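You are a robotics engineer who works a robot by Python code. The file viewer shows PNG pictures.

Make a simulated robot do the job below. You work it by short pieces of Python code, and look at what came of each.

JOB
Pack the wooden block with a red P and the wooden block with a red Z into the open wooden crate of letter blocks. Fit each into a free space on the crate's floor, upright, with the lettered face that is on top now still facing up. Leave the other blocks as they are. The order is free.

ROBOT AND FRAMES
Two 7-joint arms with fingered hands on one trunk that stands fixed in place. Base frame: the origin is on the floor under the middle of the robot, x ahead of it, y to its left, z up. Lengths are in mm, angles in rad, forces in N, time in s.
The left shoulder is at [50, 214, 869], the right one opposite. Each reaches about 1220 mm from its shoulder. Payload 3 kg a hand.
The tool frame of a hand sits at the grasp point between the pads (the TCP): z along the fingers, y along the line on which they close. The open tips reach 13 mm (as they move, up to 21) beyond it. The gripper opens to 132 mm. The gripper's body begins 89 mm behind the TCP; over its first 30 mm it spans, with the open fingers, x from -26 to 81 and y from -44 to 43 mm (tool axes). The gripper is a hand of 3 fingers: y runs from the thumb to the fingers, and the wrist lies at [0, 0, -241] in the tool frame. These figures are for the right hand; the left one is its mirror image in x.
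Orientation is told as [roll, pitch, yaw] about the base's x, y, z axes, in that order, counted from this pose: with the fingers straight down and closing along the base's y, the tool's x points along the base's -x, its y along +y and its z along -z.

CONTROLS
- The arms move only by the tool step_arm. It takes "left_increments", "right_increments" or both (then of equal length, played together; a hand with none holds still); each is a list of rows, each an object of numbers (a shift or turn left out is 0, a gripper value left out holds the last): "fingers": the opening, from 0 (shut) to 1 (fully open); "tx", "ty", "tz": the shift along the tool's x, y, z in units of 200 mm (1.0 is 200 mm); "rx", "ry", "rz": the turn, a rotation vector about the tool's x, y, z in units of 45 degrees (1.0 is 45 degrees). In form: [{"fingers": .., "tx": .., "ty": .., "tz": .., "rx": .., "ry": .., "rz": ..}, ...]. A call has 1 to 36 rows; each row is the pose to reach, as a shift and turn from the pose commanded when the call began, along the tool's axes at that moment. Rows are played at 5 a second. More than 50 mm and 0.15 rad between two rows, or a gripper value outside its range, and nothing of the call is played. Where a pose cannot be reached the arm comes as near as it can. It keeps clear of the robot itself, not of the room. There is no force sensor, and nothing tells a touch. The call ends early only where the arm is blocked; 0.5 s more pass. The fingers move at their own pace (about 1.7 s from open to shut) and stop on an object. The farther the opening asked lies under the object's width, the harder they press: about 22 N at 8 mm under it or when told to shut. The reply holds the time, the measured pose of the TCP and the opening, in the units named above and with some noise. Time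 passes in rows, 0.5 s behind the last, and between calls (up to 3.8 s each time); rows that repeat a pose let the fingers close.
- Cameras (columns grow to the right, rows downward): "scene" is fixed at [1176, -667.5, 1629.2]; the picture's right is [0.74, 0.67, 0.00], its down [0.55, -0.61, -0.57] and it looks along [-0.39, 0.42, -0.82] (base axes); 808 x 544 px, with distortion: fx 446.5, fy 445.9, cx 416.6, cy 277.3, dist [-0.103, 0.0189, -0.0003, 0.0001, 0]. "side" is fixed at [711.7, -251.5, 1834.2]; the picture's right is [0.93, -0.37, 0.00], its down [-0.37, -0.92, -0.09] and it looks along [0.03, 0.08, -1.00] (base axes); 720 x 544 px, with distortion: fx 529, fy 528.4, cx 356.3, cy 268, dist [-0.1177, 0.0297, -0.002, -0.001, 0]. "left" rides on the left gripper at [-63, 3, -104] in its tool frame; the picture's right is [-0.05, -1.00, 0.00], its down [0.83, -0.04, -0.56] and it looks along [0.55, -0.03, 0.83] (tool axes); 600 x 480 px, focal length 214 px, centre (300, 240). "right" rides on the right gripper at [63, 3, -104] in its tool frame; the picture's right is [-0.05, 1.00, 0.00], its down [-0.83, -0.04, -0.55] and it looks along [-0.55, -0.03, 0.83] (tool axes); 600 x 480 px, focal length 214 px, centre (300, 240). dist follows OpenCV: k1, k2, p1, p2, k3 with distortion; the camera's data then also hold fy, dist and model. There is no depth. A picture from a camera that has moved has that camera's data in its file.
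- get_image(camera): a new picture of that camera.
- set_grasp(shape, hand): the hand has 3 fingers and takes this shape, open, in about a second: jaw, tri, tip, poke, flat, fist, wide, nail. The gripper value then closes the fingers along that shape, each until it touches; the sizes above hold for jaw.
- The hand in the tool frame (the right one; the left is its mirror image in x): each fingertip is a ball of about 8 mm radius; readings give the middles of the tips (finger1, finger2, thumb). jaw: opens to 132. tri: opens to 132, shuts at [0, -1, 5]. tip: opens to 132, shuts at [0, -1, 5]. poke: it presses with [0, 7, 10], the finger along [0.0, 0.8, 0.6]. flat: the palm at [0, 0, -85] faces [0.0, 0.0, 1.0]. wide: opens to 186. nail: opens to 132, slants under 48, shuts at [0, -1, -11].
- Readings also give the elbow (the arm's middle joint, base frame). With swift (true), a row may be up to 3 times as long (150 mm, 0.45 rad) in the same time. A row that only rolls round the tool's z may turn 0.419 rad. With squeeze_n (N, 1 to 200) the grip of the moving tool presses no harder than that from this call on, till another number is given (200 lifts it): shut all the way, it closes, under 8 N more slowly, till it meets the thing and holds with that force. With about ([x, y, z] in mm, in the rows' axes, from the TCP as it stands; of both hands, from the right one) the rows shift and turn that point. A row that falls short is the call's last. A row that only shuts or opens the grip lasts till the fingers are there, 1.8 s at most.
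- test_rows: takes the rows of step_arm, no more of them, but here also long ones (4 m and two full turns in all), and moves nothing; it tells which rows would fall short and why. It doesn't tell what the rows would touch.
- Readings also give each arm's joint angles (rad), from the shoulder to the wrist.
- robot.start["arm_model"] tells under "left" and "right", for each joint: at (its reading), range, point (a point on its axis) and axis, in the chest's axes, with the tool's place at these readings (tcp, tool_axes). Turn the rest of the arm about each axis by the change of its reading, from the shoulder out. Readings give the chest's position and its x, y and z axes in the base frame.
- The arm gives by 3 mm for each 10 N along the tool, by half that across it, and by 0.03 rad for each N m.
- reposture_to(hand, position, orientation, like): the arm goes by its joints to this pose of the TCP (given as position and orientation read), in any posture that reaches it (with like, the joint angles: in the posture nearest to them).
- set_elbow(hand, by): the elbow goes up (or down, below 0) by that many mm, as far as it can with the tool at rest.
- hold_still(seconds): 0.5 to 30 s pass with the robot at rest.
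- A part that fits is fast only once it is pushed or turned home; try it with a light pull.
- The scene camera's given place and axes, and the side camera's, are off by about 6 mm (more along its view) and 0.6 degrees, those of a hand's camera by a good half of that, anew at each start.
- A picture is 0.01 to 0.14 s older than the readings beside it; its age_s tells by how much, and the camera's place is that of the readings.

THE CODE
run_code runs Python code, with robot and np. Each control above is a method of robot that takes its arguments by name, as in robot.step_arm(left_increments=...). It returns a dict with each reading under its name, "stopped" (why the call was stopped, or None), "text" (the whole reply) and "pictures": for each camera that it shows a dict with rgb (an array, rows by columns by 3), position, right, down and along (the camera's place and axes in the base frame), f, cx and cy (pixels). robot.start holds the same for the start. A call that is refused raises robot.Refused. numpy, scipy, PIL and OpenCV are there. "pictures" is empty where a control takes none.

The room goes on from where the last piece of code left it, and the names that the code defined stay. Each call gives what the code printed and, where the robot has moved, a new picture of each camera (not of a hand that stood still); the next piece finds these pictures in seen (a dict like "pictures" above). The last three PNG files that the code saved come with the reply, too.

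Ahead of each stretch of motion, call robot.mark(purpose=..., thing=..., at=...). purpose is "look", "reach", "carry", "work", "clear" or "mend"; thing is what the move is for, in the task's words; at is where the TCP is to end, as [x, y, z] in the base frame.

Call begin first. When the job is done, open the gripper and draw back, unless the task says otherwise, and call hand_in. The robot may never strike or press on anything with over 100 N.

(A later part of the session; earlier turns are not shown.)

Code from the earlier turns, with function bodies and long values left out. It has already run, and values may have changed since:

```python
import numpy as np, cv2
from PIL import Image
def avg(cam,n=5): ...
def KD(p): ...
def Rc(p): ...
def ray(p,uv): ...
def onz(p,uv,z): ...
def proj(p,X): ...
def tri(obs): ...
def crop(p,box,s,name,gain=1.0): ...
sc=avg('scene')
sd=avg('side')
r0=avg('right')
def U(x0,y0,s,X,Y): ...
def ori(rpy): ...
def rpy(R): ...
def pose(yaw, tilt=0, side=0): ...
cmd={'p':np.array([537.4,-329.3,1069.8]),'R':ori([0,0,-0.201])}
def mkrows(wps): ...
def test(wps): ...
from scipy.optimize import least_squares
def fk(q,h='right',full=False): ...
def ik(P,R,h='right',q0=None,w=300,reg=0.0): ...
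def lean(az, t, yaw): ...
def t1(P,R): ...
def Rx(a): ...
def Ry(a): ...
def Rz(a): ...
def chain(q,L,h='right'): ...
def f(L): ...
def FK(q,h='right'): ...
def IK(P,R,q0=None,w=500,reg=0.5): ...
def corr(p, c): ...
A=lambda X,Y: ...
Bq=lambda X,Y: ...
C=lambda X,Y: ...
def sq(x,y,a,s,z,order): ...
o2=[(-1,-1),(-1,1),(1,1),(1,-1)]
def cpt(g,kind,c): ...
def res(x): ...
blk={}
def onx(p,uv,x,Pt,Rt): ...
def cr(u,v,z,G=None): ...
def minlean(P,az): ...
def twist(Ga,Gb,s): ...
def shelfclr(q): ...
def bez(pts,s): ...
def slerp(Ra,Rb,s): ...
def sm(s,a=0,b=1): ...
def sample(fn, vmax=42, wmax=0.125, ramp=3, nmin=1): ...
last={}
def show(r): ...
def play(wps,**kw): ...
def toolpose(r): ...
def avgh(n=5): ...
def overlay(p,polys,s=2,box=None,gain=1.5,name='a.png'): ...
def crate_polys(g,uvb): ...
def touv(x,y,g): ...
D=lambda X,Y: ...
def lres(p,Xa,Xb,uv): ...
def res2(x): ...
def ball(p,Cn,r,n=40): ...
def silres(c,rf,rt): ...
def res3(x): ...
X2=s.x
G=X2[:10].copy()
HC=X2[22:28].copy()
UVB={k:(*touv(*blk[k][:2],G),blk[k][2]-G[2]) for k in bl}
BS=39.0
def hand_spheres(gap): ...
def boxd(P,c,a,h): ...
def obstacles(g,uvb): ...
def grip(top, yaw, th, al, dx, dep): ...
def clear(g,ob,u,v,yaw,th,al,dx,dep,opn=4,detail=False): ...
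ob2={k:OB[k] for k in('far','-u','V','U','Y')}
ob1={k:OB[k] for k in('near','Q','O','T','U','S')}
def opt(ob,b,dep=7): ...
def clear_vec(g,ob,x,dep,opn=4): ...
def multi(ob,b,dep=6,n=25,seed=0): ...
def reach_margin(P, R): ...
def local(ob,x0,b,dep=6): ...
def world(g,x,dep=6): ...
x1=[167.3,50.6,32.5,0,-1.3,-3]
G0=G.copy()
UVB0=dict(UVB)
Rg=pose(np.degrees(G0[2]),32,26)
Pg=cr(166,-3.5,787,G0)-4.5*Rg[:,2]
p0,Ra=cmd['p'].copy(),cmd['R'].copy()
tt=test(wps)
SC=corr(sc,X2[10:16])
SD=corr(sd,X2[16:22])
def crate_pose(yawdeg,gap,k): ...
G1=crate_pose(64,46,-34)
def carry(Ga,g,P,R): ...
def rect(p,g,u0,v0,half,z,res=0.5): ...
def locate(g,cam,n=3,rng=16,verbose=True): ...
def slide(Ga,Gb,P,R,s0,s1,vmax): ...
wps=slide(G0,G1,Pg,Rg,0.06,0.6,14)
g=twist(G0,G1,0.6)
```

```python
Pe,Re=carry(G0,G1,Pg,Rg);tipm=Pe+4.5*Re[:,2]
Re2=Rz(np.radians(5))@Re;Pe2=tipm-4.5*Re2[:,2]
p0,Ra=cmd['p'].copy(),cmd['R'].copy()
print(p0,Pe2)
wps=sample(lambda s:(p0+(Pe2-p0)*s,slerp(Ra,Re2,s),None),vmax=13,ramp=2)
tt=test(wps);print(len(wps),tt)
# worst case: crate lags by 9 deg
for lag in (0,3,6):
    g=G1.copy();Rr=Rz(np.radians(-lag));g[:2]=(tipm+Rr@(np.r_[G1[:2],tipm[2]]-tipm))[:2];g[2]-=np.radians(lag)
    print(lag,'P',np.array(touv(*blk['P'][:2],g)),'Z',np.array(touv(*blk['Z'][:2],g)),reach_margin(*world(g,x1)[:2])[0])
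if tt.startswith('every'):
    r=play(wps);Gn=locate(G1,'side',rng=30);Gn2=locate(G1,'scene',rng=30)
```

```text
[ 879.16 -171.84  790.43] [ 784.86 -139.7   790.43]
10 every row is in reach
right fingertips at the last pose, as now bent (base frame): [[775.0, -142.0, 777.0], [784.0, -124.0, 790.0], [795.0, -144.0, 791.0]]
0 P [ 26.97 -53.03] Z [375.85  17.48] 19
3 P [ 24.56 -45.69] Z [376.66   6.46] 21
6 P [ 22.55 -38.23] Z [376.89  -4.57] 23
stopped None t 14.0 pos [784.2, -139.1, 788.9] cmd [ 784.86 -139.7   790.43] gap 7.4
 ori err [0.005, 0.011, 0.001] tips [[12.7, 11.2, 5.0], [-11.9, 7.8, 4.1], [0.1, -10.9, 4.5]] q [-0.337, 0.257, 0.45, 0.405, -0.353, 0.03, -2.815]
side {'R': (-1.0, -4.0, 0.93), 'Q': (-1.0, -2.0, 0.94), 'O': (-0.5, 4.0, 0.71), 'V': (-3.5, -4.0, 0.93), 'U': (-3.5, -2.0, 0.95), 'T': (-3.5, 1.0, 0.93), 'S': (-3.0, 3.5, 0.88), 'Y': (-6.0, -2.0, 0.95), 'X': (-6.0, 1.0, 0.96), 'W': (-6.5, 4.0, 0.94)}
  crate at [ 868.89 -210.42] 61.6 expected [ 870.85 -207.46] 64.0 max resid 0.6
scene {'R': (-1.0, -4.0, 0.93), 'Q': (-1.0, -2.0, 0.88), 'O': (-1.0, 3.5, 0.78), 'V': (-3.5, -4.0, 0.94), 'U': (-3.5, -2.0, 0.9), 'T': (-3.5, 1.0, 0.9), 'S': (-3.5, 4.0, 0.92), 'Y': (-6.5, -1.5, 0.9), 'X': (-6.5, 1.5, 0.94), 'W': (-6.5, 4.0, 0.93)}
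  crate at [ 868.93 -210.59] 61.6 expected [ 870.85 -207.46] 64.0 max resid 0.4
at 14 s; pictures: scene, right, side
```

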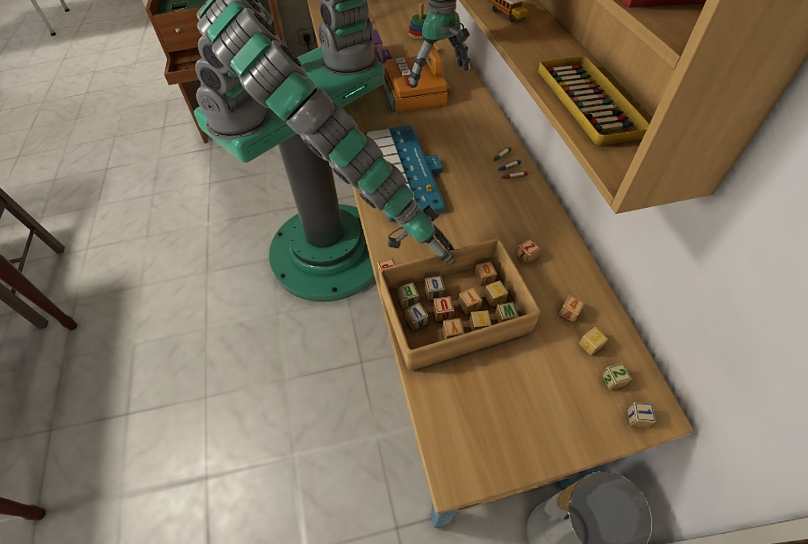

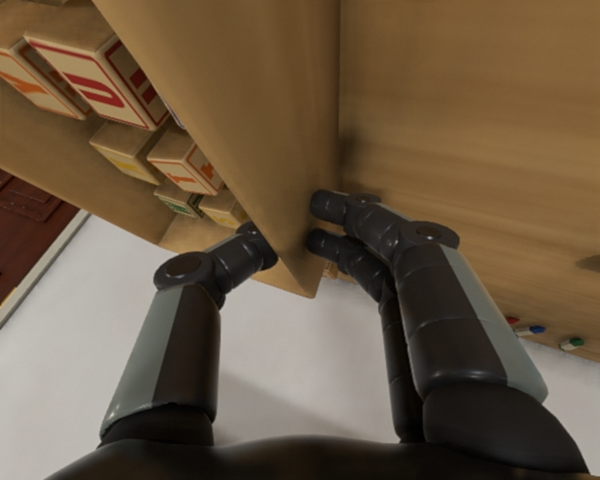

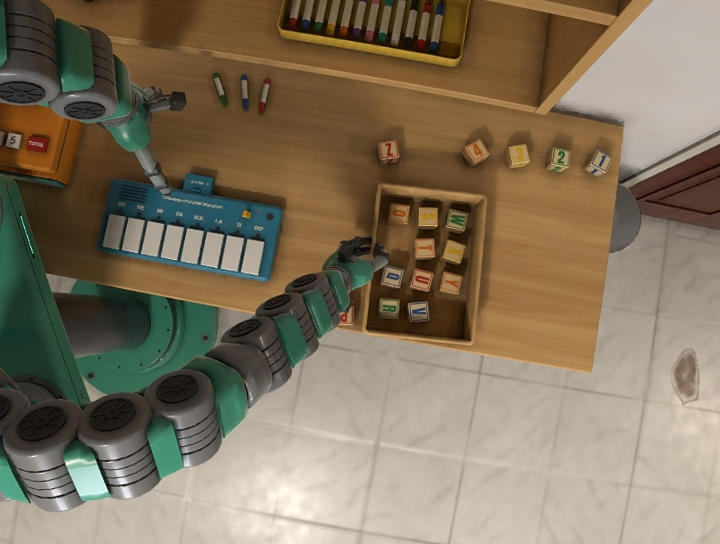

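```python
G1=Gn.copy();G1[:3]=(Gn[:3]+Gn2[:3])/2
Pgrip_end,Rgrip_end=cmd['p'].copy(),cmd['R'].copy()
c,x1=local(ob1,[167,50,32,0,0,0],[(155,197),(22,64),(10,45),(0,.01),(0,.01),(0,.01)]);print(c,x1)
c,x2=local(ob2,[32,155,-55,24,-4,0],[(28,75),(140,185),(-62,-50),(23,26),(-6,0),(-1,1)]);print(c,x2)
ZTOP=G0[6]+BS
Pp,Rp,_=grip(np.array([*blk['P'][:2],ZTOP]),np.degrees(blk['P'][2]),0,0,0,7)
Pz,Rzz,_=grip(np.array([*blk['Z'][:2],ZTOP]),np.degrees(blk['Z'][2]),x2[3],x2[4],x2[5],6)
P1,R1_,_=world(G1,x1);P2,R2_,_=world(G1,x2);up=np.array([0,0,1.])
print(Pp,Pz,P1,P2)
print(test([(cmd['p']+50*up,cmd['R'],None),(Pp+60*up,Rp,None),(Pp,Rp,None),(Pp+100*up,Rp,None),(P1+90*up,R1_,None),(P1,R1_,None),(P1+90*up,R1_,None),(Pz+30*up,Rzz,None),(Pz,Rzz,None),(Pz+30*up,Rzz,None),(P2+90*up,R2_,None),(P2,R2_,None)]))
def scene_obs(g,uvb,loose=('P','Z')):
    ob=obstacles(g,uvb)
    for k in loose: ob[k]=(np.array([*blk[k][:2],G0[6]+BS/2]),blk[k][2],np.ones(3)*BS/2)
    return ob
def pathclear(wps,ob,gap0,held=None):
    out=[];gap=gap0
    for p,R,g in wps:
        if g is not None: gap=g*132
        Sx=hand_spheres(gap);C_=p+Sx[:,:3]@R.T
        d={k:(boxd(C_,*o)-Sx[:,3]).min() for k,o in ob.items()}
        if held is not None:
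            H=p+held@R.T
            d={k:min(d[k],boxd(H,*ob[k]).min()) for k in d}
        k=min(d,key=d.get);out.append(f'{k}:{d[k]:.0f}')
    return ' '.join(out)
Ppre=Pp+62*up
p0,Ra=cmd['p'].copy(),cmd['R'].copy()
wps=[(p0,Ra,36/132)]+sample(lambda s:(bez([p0,p0+[0,0,75],p0+[-40,-10,75],Ppre+[0,0,45],Ppre],s),slerp(Ra,Rp,sm(s,0.1,0.97)),(36+24*sm(s,.3,.8))/132),vmax=25,wmax=0.14,ramp=2)
print(len(wps),pathclear(wps,scene_obs(G1,UVB0),36));tt=test(wps);print(tt)
```

```text
5.276786704215844 [168.76  51.94  31.15   0.     0.     0.  ]
4.879396705700891 [ 32.16 155.12 -53.45  26.    -3.48   0.88]
[ 682.26 -241.06  756.52] [895.65  42.01 751.48] [ 838.56 -161.31  766.48] [ 864.32 -328.36  760.44]
every row is in reach
right fingertips at the last pose, as now bent (base frame): [[874.0, -318.0, 751.0], [874.0, -339.0, 762.0], [854.0, -332.0, 756.0]]
17 near:11 near:12 near:13 near:20 near:30 near:37 near:39 near:40 near:39 near:38 near:37 near:36 near:35 near:35 near:34 near:27 near:25
every row is in reach
right fingertips at the last pose, as now bent (base frame): [[675.0, -226.0, 813.0], [696.0, -238.0, 814.0], [678.0, -251.0, 814.0]]
at 14 s; pictures: scene, side
```

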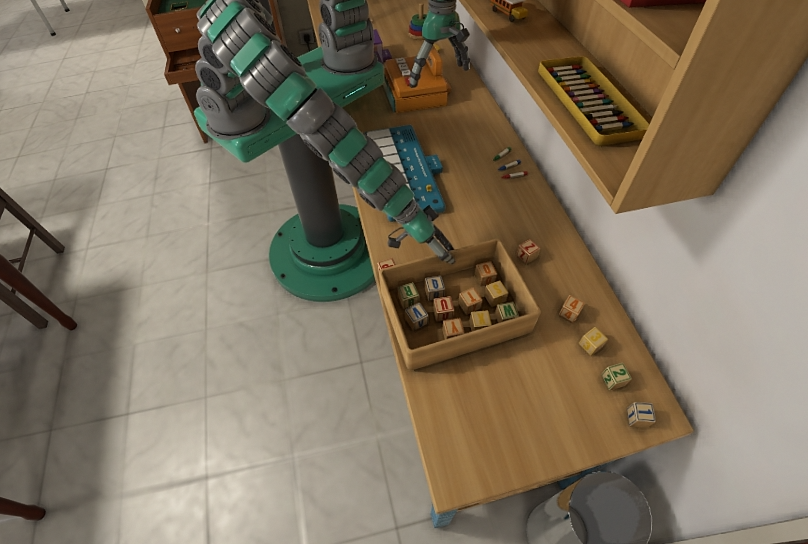

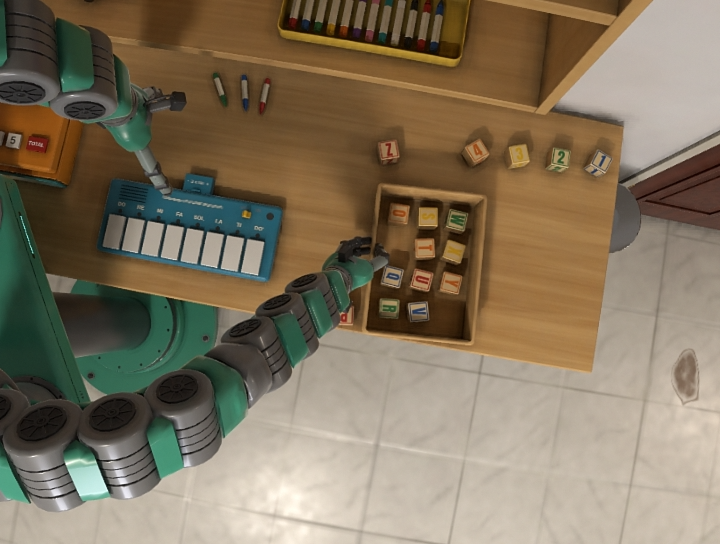

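```python
robot.mark(purpose='clear',thing='open wooden crate of letter blocks',at=[float(x) for x in wps[0][0]])
r=play(wps[:1])
robot.mark(purpose='reach',thing='wooden block with a red P',at=[float(x) for x in Pp])
r=play(wps[1:])
r2=avgh();Pt2,Rt2=toolpose(last);R2c=corr(r2,HC)
Gn=locate(G1,'side');Gn2=locate(G1,'scene')
Ppoly=[(sq(*blk['P'],BS,ZTOP,o2),'lime'),(sq(*blk['P'],BS,G0[6],o2),'yellow')]
overlay(R2c,crate_polys(G1,UVB0)+Ppoly,4,(150,60,480,340),1.5)
crop(r2,(230,110,380,260),8,'b.png',1.3)
```

```text
stopped None t 15.4 pos [784.6, -140.0, 790.4] cmd [ 784.86 -139.7   790.43] gap 35.0
 ori err [0.0, 0.004, -0.001] tips [[11.7, 25.7, 4.8], [-12.3, 25.8, 4.8], [0.7, -26.8, 4.1]] q [-0.328, 0.257, 0.443, 0.408, -0.353, 0.026, -2.813]
stopped None t 19.1 pos [681.6, -241.3, 817.7] cmd [ 682.26 -241.06  818.52] gap 59.1
 ori err [-0.002, 0.002, 0.001] tips [[12.3, 36.6, 4.8], [-11.8, 37.9, 4.5], [0.4, -39.3, 4.0]] q [0.12, 0.271, -0.072, 0.332, 0.115, 0.335, -1.239]
side {'R': (0.0, 0.0, 0.93), 'Q': (0.0, -0.5, 0.96), 'O': (0.5, 0.0, 0.8), 'V': (0.0, 0.0, 0.94), 'U': (0.0, 0.0, 0.96), 'T': (0.0, -0.5, 0.95), 'S': (0.5, 0.0, 0.92), 'Y': (0.0, 0.0, 0.97), 'X': (0.0, 0.0, 0.97), 'W': (0.0, 0.0, 0.96)}
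  crate at [ 868.87 -210.37] 61.6 expected [ 868.91 -210.5 ] 61.6 max resid 0.4
scene {'R': (0.0, 0.0, 0.94), 'Q': (0.0, -0.5, 0.89), 'O': (0.0, -0.5, 0.84), 'V': (0.0, 0.0, 0.94), 'U': (0.0, 0.0, 0.91), 'T': (0.0, 0.0, 0.92), 'S': (0.0, 0.0, 0.93), 'Y': (-0.5, 0.5, 0.93), 'X': (-0.5, 0.0, 0.95), 'W': (0.0, 0.0, 0.94)}
  crate at [ 868.82 -210.56] 61.6 expected [ 868.91 -210.5 ] 61.6 max resid 0.6
at 19 s; pictures: scene, right, side, a.png, b.png
```

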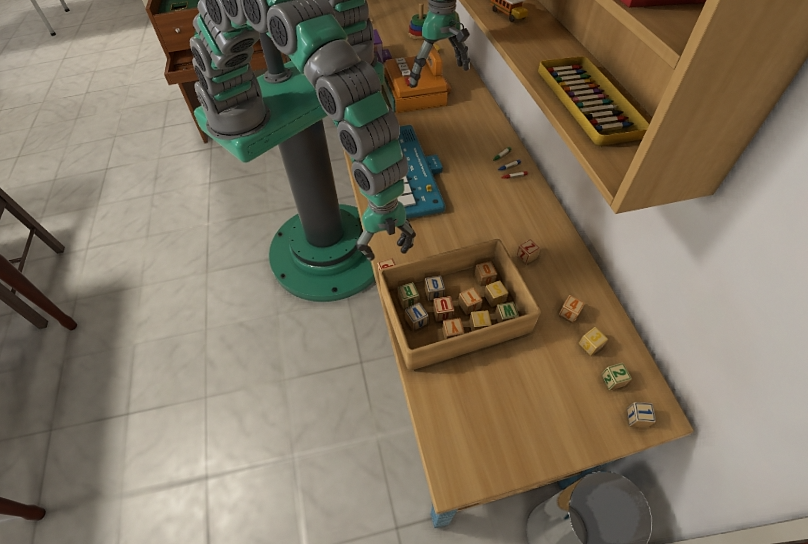

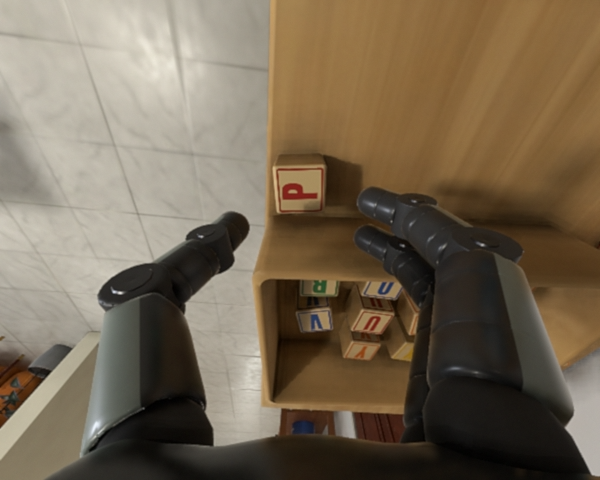

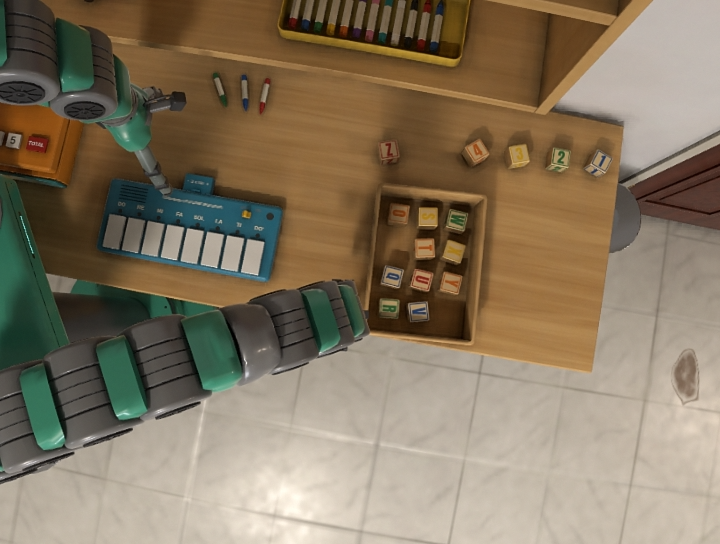

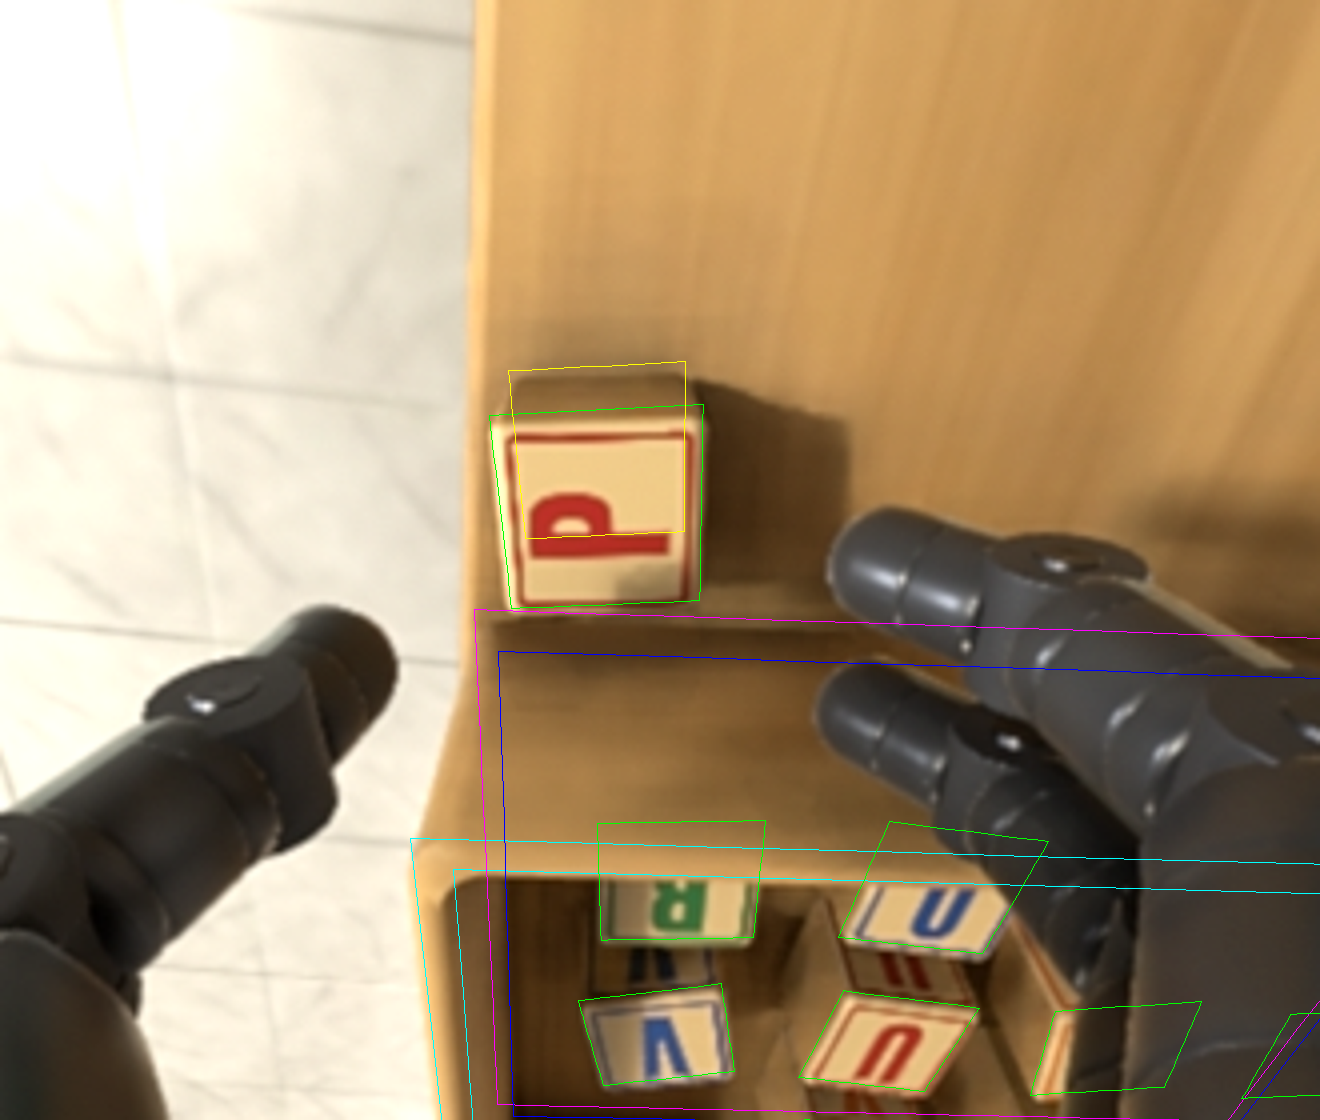

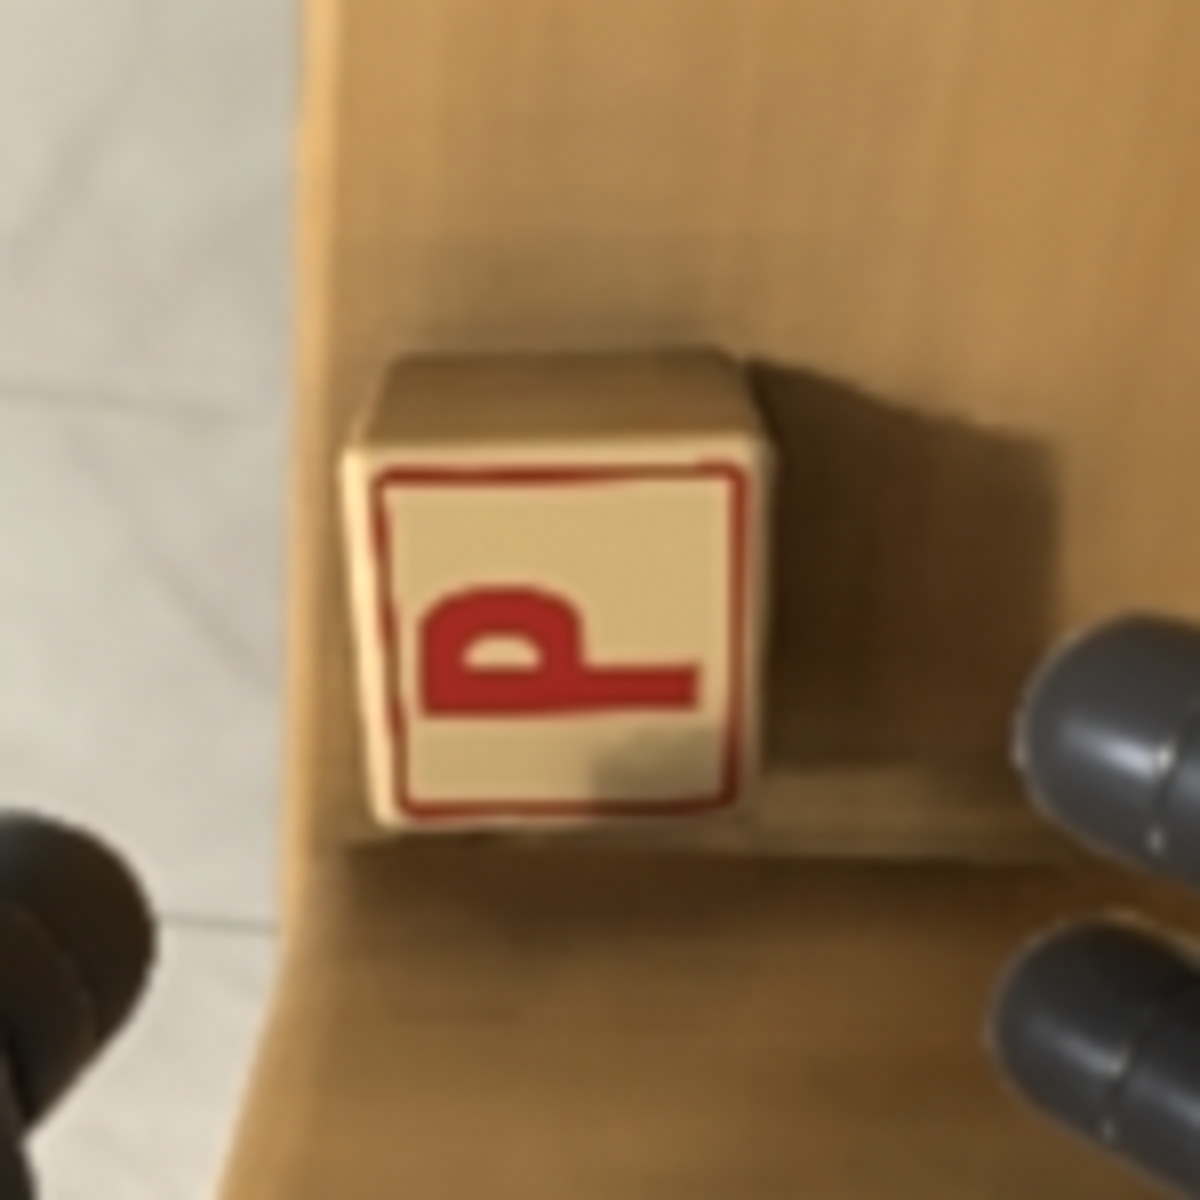

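```python
Pb2=[U(230,110,8,*t) for t in((379,478),(740,470),(731,802),(405,810))]
Xb=np.array([onz(R2c,uv,ZTOP) for uv in Pb2]);print(Xb,Xb.mean(0),[np.linalg.norm(Xb[i]-Xb[(i+1)%4]).round(1) for i in range(4)])
ex=(Xb[3]-Xb[0]+Xb[2]-Xb[1]);ey=(Xb[1]-Xb[0]+Xb[2]-Xb[3]);ya=(np.arctan2(ex[1],ex[0])+np.arctan2(ey[1],ey[0])-np.pi/2)/2;print(np.degrees(ya))
blk['P']=(*Xb.mean(0)[:2],ya)
Pp,Rp,_=grip(np.array([*blk['P'][:2],ZTOP]),np.degrees(ya),0,0,0,7.5);print(Pp)
p0,Ra=cmd['p'].copy(),cmd['R'].copy()
wps=sample(lambda s:(bez([p0,Pp+40*up,Pp+20*up,Pp],s),slerp(Ra,Rp,s),(60-8*s)/132),vmax=18,ramp=1)
print(pathclear(wps,scene_obs(G1,UVB0),60))
robot.mark(purpose='reach',thing='wooden block with a red P',at=[float(x) for x in Pp])
r=play(wps)
r3=avgh();Pt3,Rt3=toolpose(last);R3c=corr(r3,HC)
crop(r3,(220,160,380,300),8,'b.png',1.4)
```

```text
[[ 661.67 -250.56  759.72]
 [ 675.81 -220.26  759.72]
 [ 706.45 -234.24  759.72]
 [ 692.35 -264.89  759.72]] [ 684.07 -242.49  759.72] [np.float64(33.4), np.float64(33.7), np.float64(33.7), np.float64(33.9)]
-24.82402165507839
[ 684.34 -241.9   756.02]
near:24 near:22 P:14 P:7 P:6
stopped None t 20.6 pos [682.5, -241.8, 755.6] cmd [ 684.34 -241.9   756.02] gap 51.5
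 ori err [0.0, 0.003, 0.004] tips [[12.1, 34.8, 5.2], [-12.4, 33.7, 4.6], [0.2, -35.0, 4.1]] q [0.119, 0.302, -0.07, 0.339, 0.113, 0.293, -1.222]
at 21 s; pictures: scene, right, side, b.png
```

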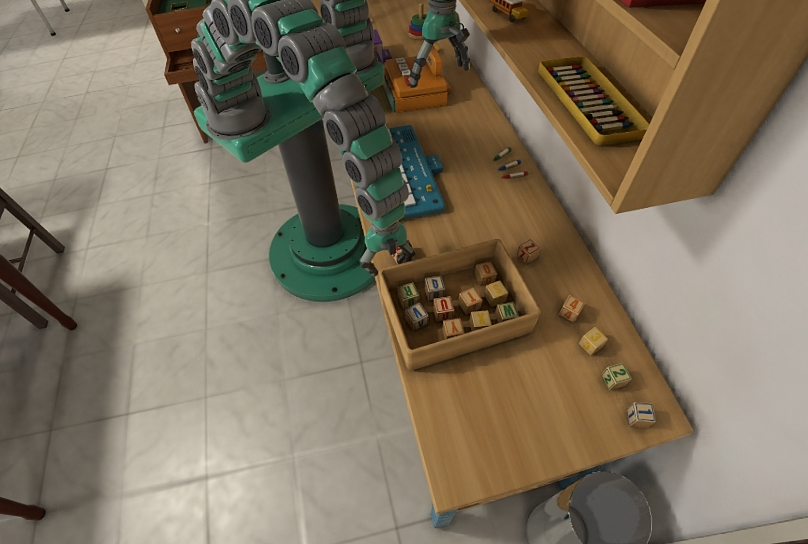

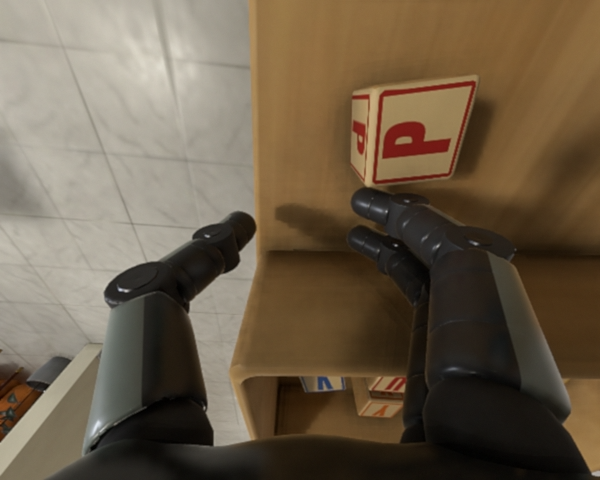

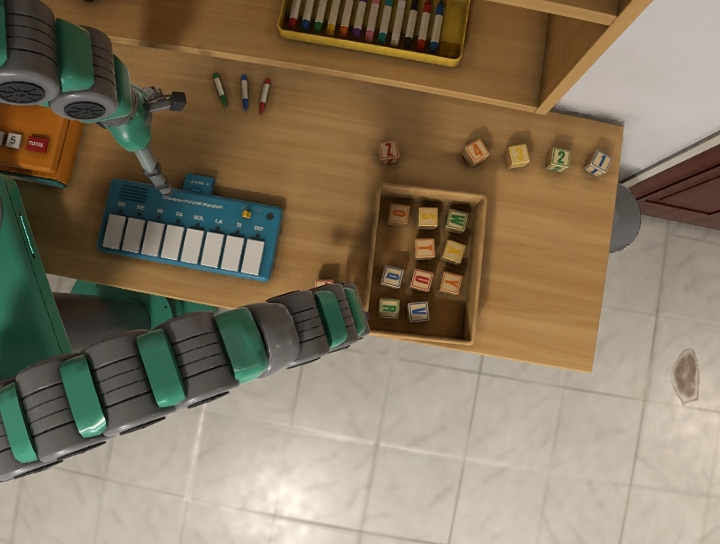

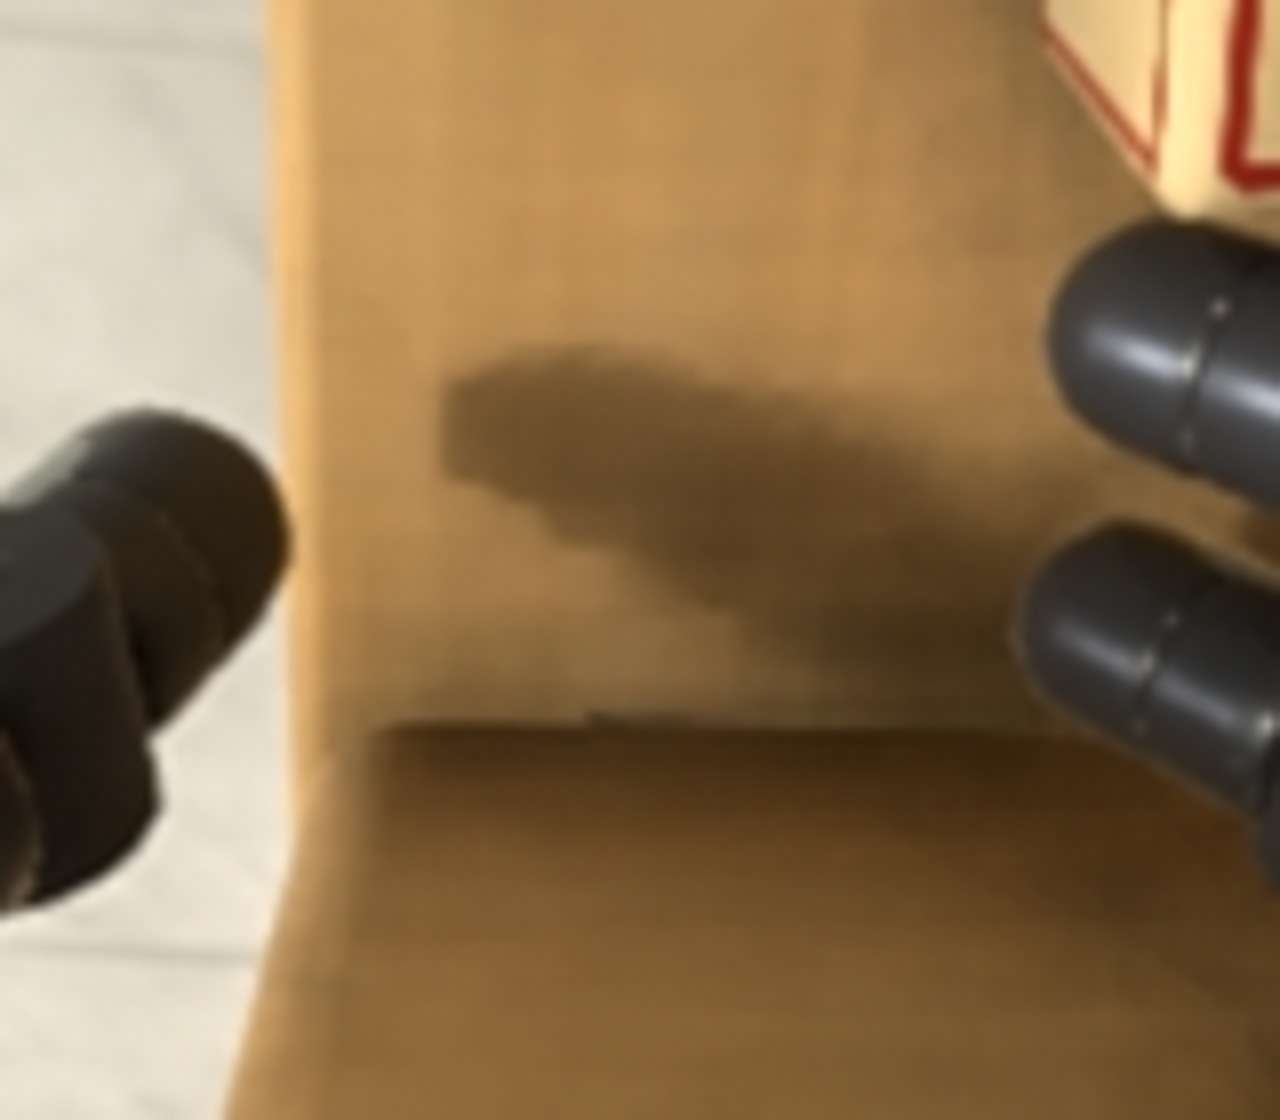

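```python
crop(r3,(335,60,495,220),8,'a.png',1.4)
sc3=avg('scene');sd3=avg('side')
W=Image.new('RGB',(1440,960))
for i,im in enumerate([crop(r0,(338,178,378,218),12,None,1.2),crop(sc,(368,250,408,290),12,None,1.3),crop(sc3,(380,235,420,275),12,None,1.6),crop(sd3,(305,265,345,305),12,None,1.5),crop(sd3,(368,132,408,172),12,None,1.3),crop(sd,(368,132,408,172),12,None,1.3)]): W.paste(im,((i%3)*480,(i//3)*480))
W.save('b.png')
locate(G1,'side');print(last['text'])
```

```text
side {'R': (0.0, 0.0, 0.93), 'Q': (0.0, -0.5, 0.95), 'O': (0.0, 0.0, 0.88), 'V': (0.0, 0.0, 0.94), 'U': (0.0, 0.0, 0.96), 'T': (0.0, -0.5, 0.95), 'S': (0.5, 0.0, 0.92), 'Y': (0.0, 0.0, 0.97), 'X': (0.0, 0.0, 0.97), 'W': (0.0, 0.0, 0.96)}
  crate at [ 868.85 -210.41] 61.6 expected [ 868.91 -210.5 ] 61.6 max resid 0.4
t: 20.6
left_position: [520.5, 111.6, 1043.8]
left_orientation: [0.0, 0.0, -0.201]
left_finger_gap: 131.6
left_shape: jaw
left_fingertips: [[-11.5, 74.5, 4.9], [11.9, 74.1, 5.0], [0.0, -74.4, 3.4]]
left_joint angles: [-0.223, 0.079, 0.009, 0.396, -0.019, 0.44, 1.593]
left_elbow: [296.9, 161.9, 1437.5]
right_position: [682.5, -241.8, 755.6]
right_orientation: [-0.001, 0.003, -0.429]
right_finger_gap: 51.5
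right_shape: jaw
right_fingertips: [[12.1, 34.8, 5.2], [-12.4, 33.7, 4.6], [0.2, -35.0, 4.1]]
right_joint angles: [0.119, 0.302, -0.07, 0.339, 0.113, 0.293, -1.222]
right_elbow: [511.4, -230.9, 1224.1]
right joints allow a turn about the tool's z of: [4.189, -1.92]
chest position: [-0.5, 0.8, 954.0]
chest axes: [[1.0, 0.0, 0.0], [0.0, 1.0, 0.0], [0.0, 0.0, 1.0]]
at 21 s; pictures: a.png, b.png
```

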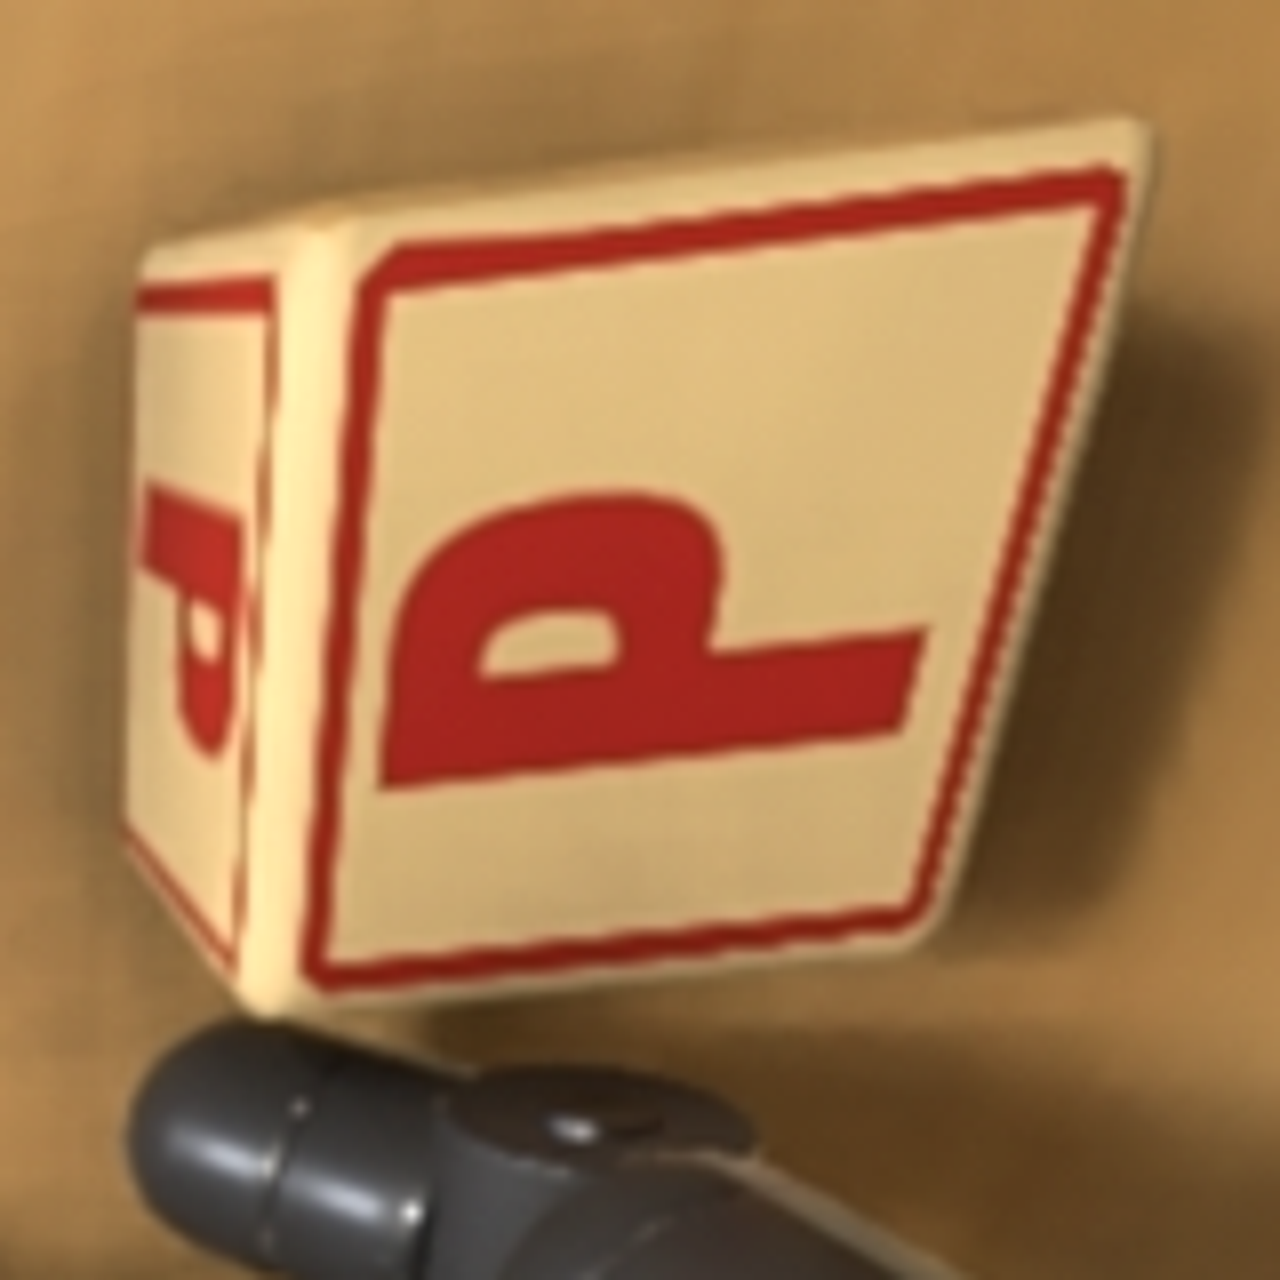

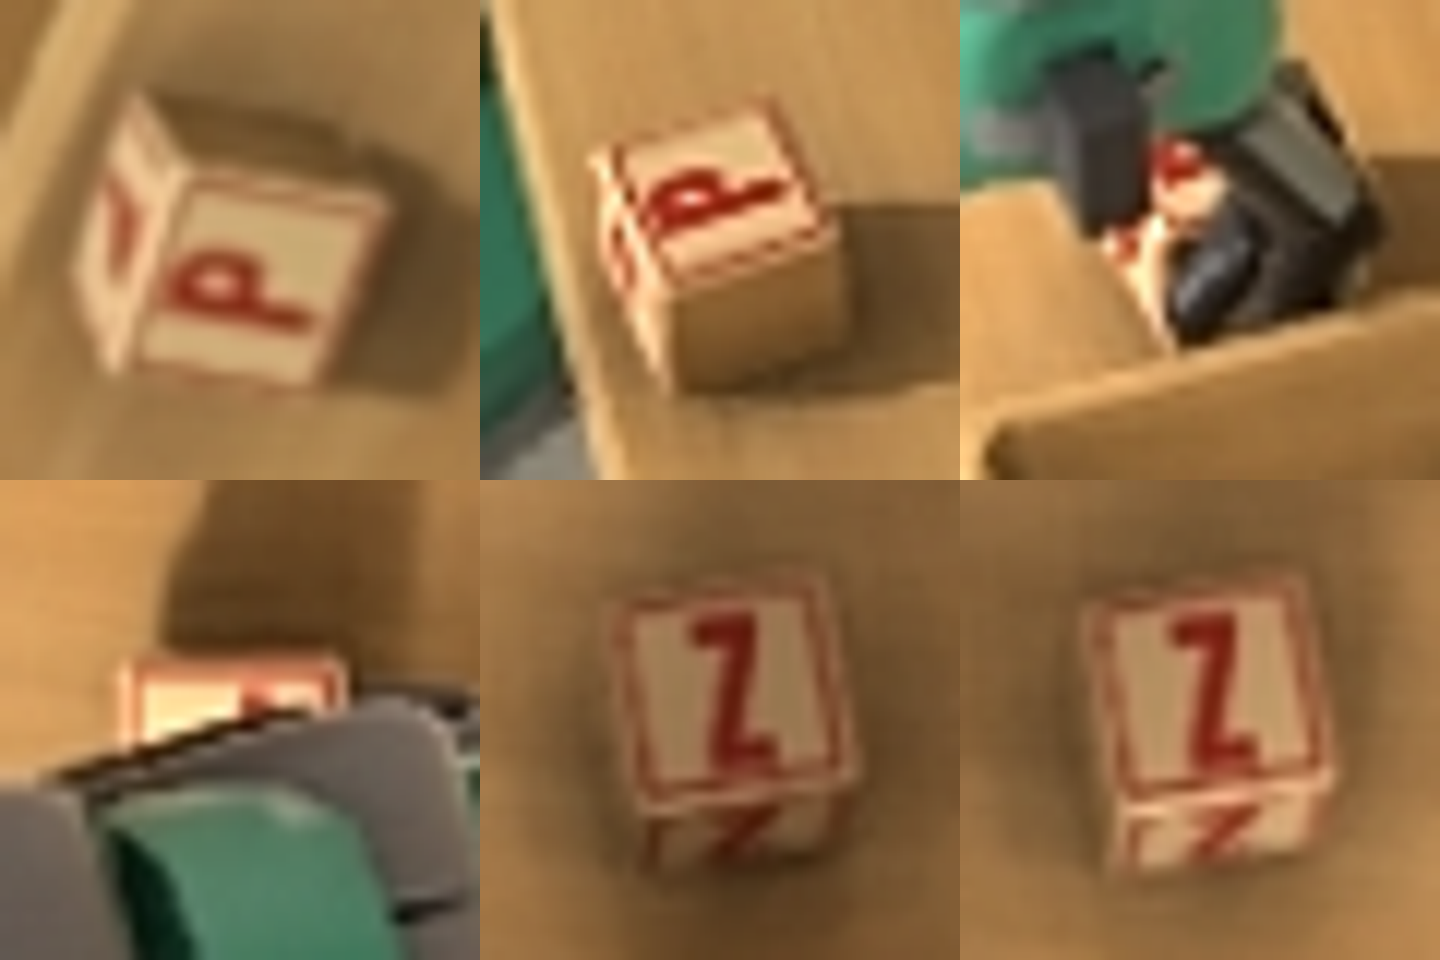

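```python
Pb3=[U(335,60,8,*t) for t in((373,268),(1112,186),(920,915),(315,979))]
def sqfit(p,uvs,z):
    Xb=np.array([onz(p,uv,z) for uv in uvs]);ex=(Xb[3]-Xb[0]+Xb[2]-Xb[1]);ey=(Xb[1]-Xb[0]+Xb[2]-Xb[3])
    return Xb.mean(0),(np.arctan2(ex[1],ex[0])+np.arctan2(ey[1],ey[0])-np.pi/2)/2,np.array([np.linalg.norm(Xb[i]-Xb[(i+1)%4]) for i in range(4)])
for z in(754,757,760,763):
    a=sqfit(R2c,Pb2,z);b=sqfit(R3c,Pb3,z);print(z,a[2].mean().round(2),b[2].mean().round(2),b[0],np.degrees(b[1]).round(1),b[2])
c,ya,_=sqfit(R3c,Pb3,ZTOP)
overlay(R3c,[(sq(c[0],c[1],ya,BS,ZTOP,o2),'lime'),(sq(c[0],c[1],ya,BS,G0[6],o2),'blue')],8,(335,60,495,220),1.4)
print('in tool frame',Rt3.T@(c-Pt3))
```

```text
754 34.88 36.17 [ 667.64 -176.51  754.  ] -21.3 [35.9  36.   36.22 36.55]
757 34.25 35.13 [ 666.58 -177.68  757.  ] -21.3 [34.87 34.96 35.18 35.5 ]
760 33.62 34.09 [ 665.52 -178.85  760.  ] -21.3 [33.84 33.92 34.14 34.45]
763 33.0 33.04 [ 664.46 -180.02  763.  ] -21.3 [32.8  32.89 33.09 33.39]
in tool frame [41.59 50.32 -4.04]
at 21 s; pictures: a.png
```

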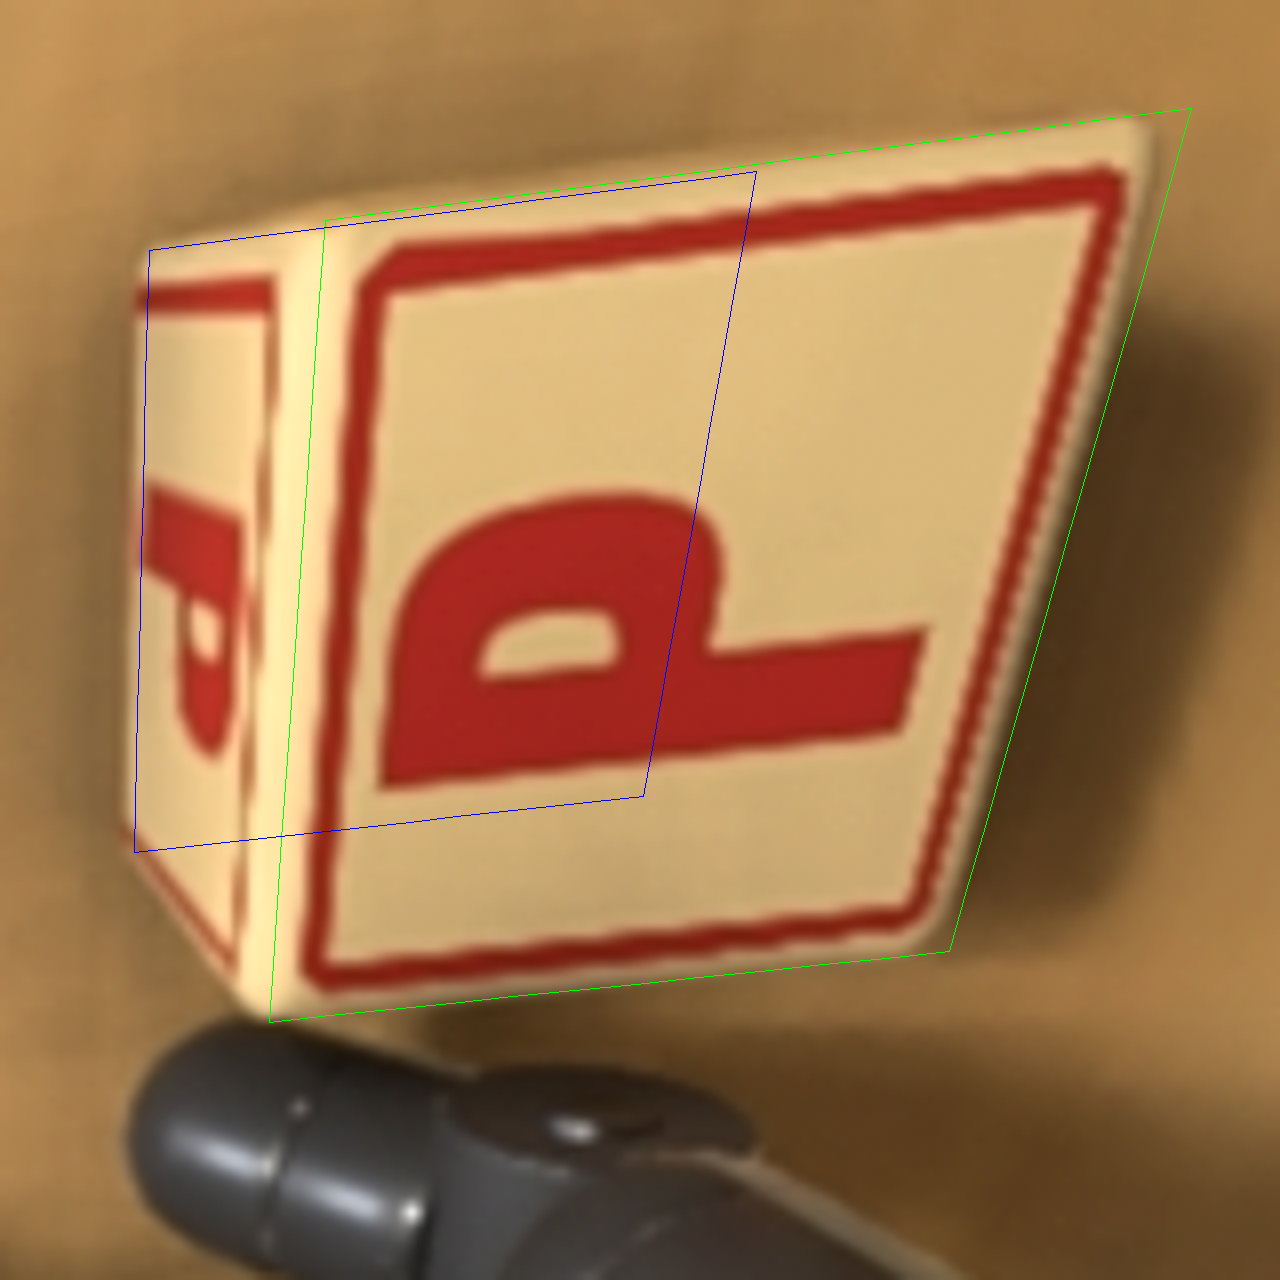

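```python
ZTOP=761.0
c,ya,_=sqfit(R3c,Pb3,ZTOP);blk['P']=(c[0],c[1],ya)
Pp,Rp,_=grip(np.array([c[0],c[1],ZTOP]),np.degrees(ya),0,0,0,8);print(Pp)
p0,Ra=cmd['p'].copy(),cmd['R'].copy();xa=Ra[:,0]
wps=sample(lambda s:(bez([p0,p0+40*up-3*xa,p0+55*up-3*xa,Pp+60*up,Pp+45*up,Pp],s),slerp(Ra,Rp,s),64/132),vmax=17,ramp=1)
print(len(wps),pathclear(wps,scene_obs(G1,UVB0),60))
robot.mark(purpose='mend',thing='wooden block with a red P',at=[float(x) for x in Pp])
r=play(wps)
r4=avgh();Pt4,Rt4=toolpose(last);R4c=corr(r4,HC)
overlay(R4c,[(sq(*blk['P'],BS,ZTOP,o2),'lime')],8,(220,150,380,290),1.4)
```

```text
[ 665.4  -178.63  756.8 ]
10 P:4 P:11 P:22 P:30 P:33 P:32 P:26 P:17 P:12 P:12
stopped None t 22.9 pos [665.8, -178.1, 757.1] cmd [ 665.4  -178.63  756.8 ] gap 62.7
 ori err [-0.001, 0.003, -0.004] tips [[11.9, 40.5, 5.0], [-12.3, 39.5, 4.7], [-0.2, -40.6, 4.1]] q [0.026, 0.288, -0.087, 0.361, 0.148, 0.278, -1.189]
at 23 s; pictures: scene, right, side, a.png
```

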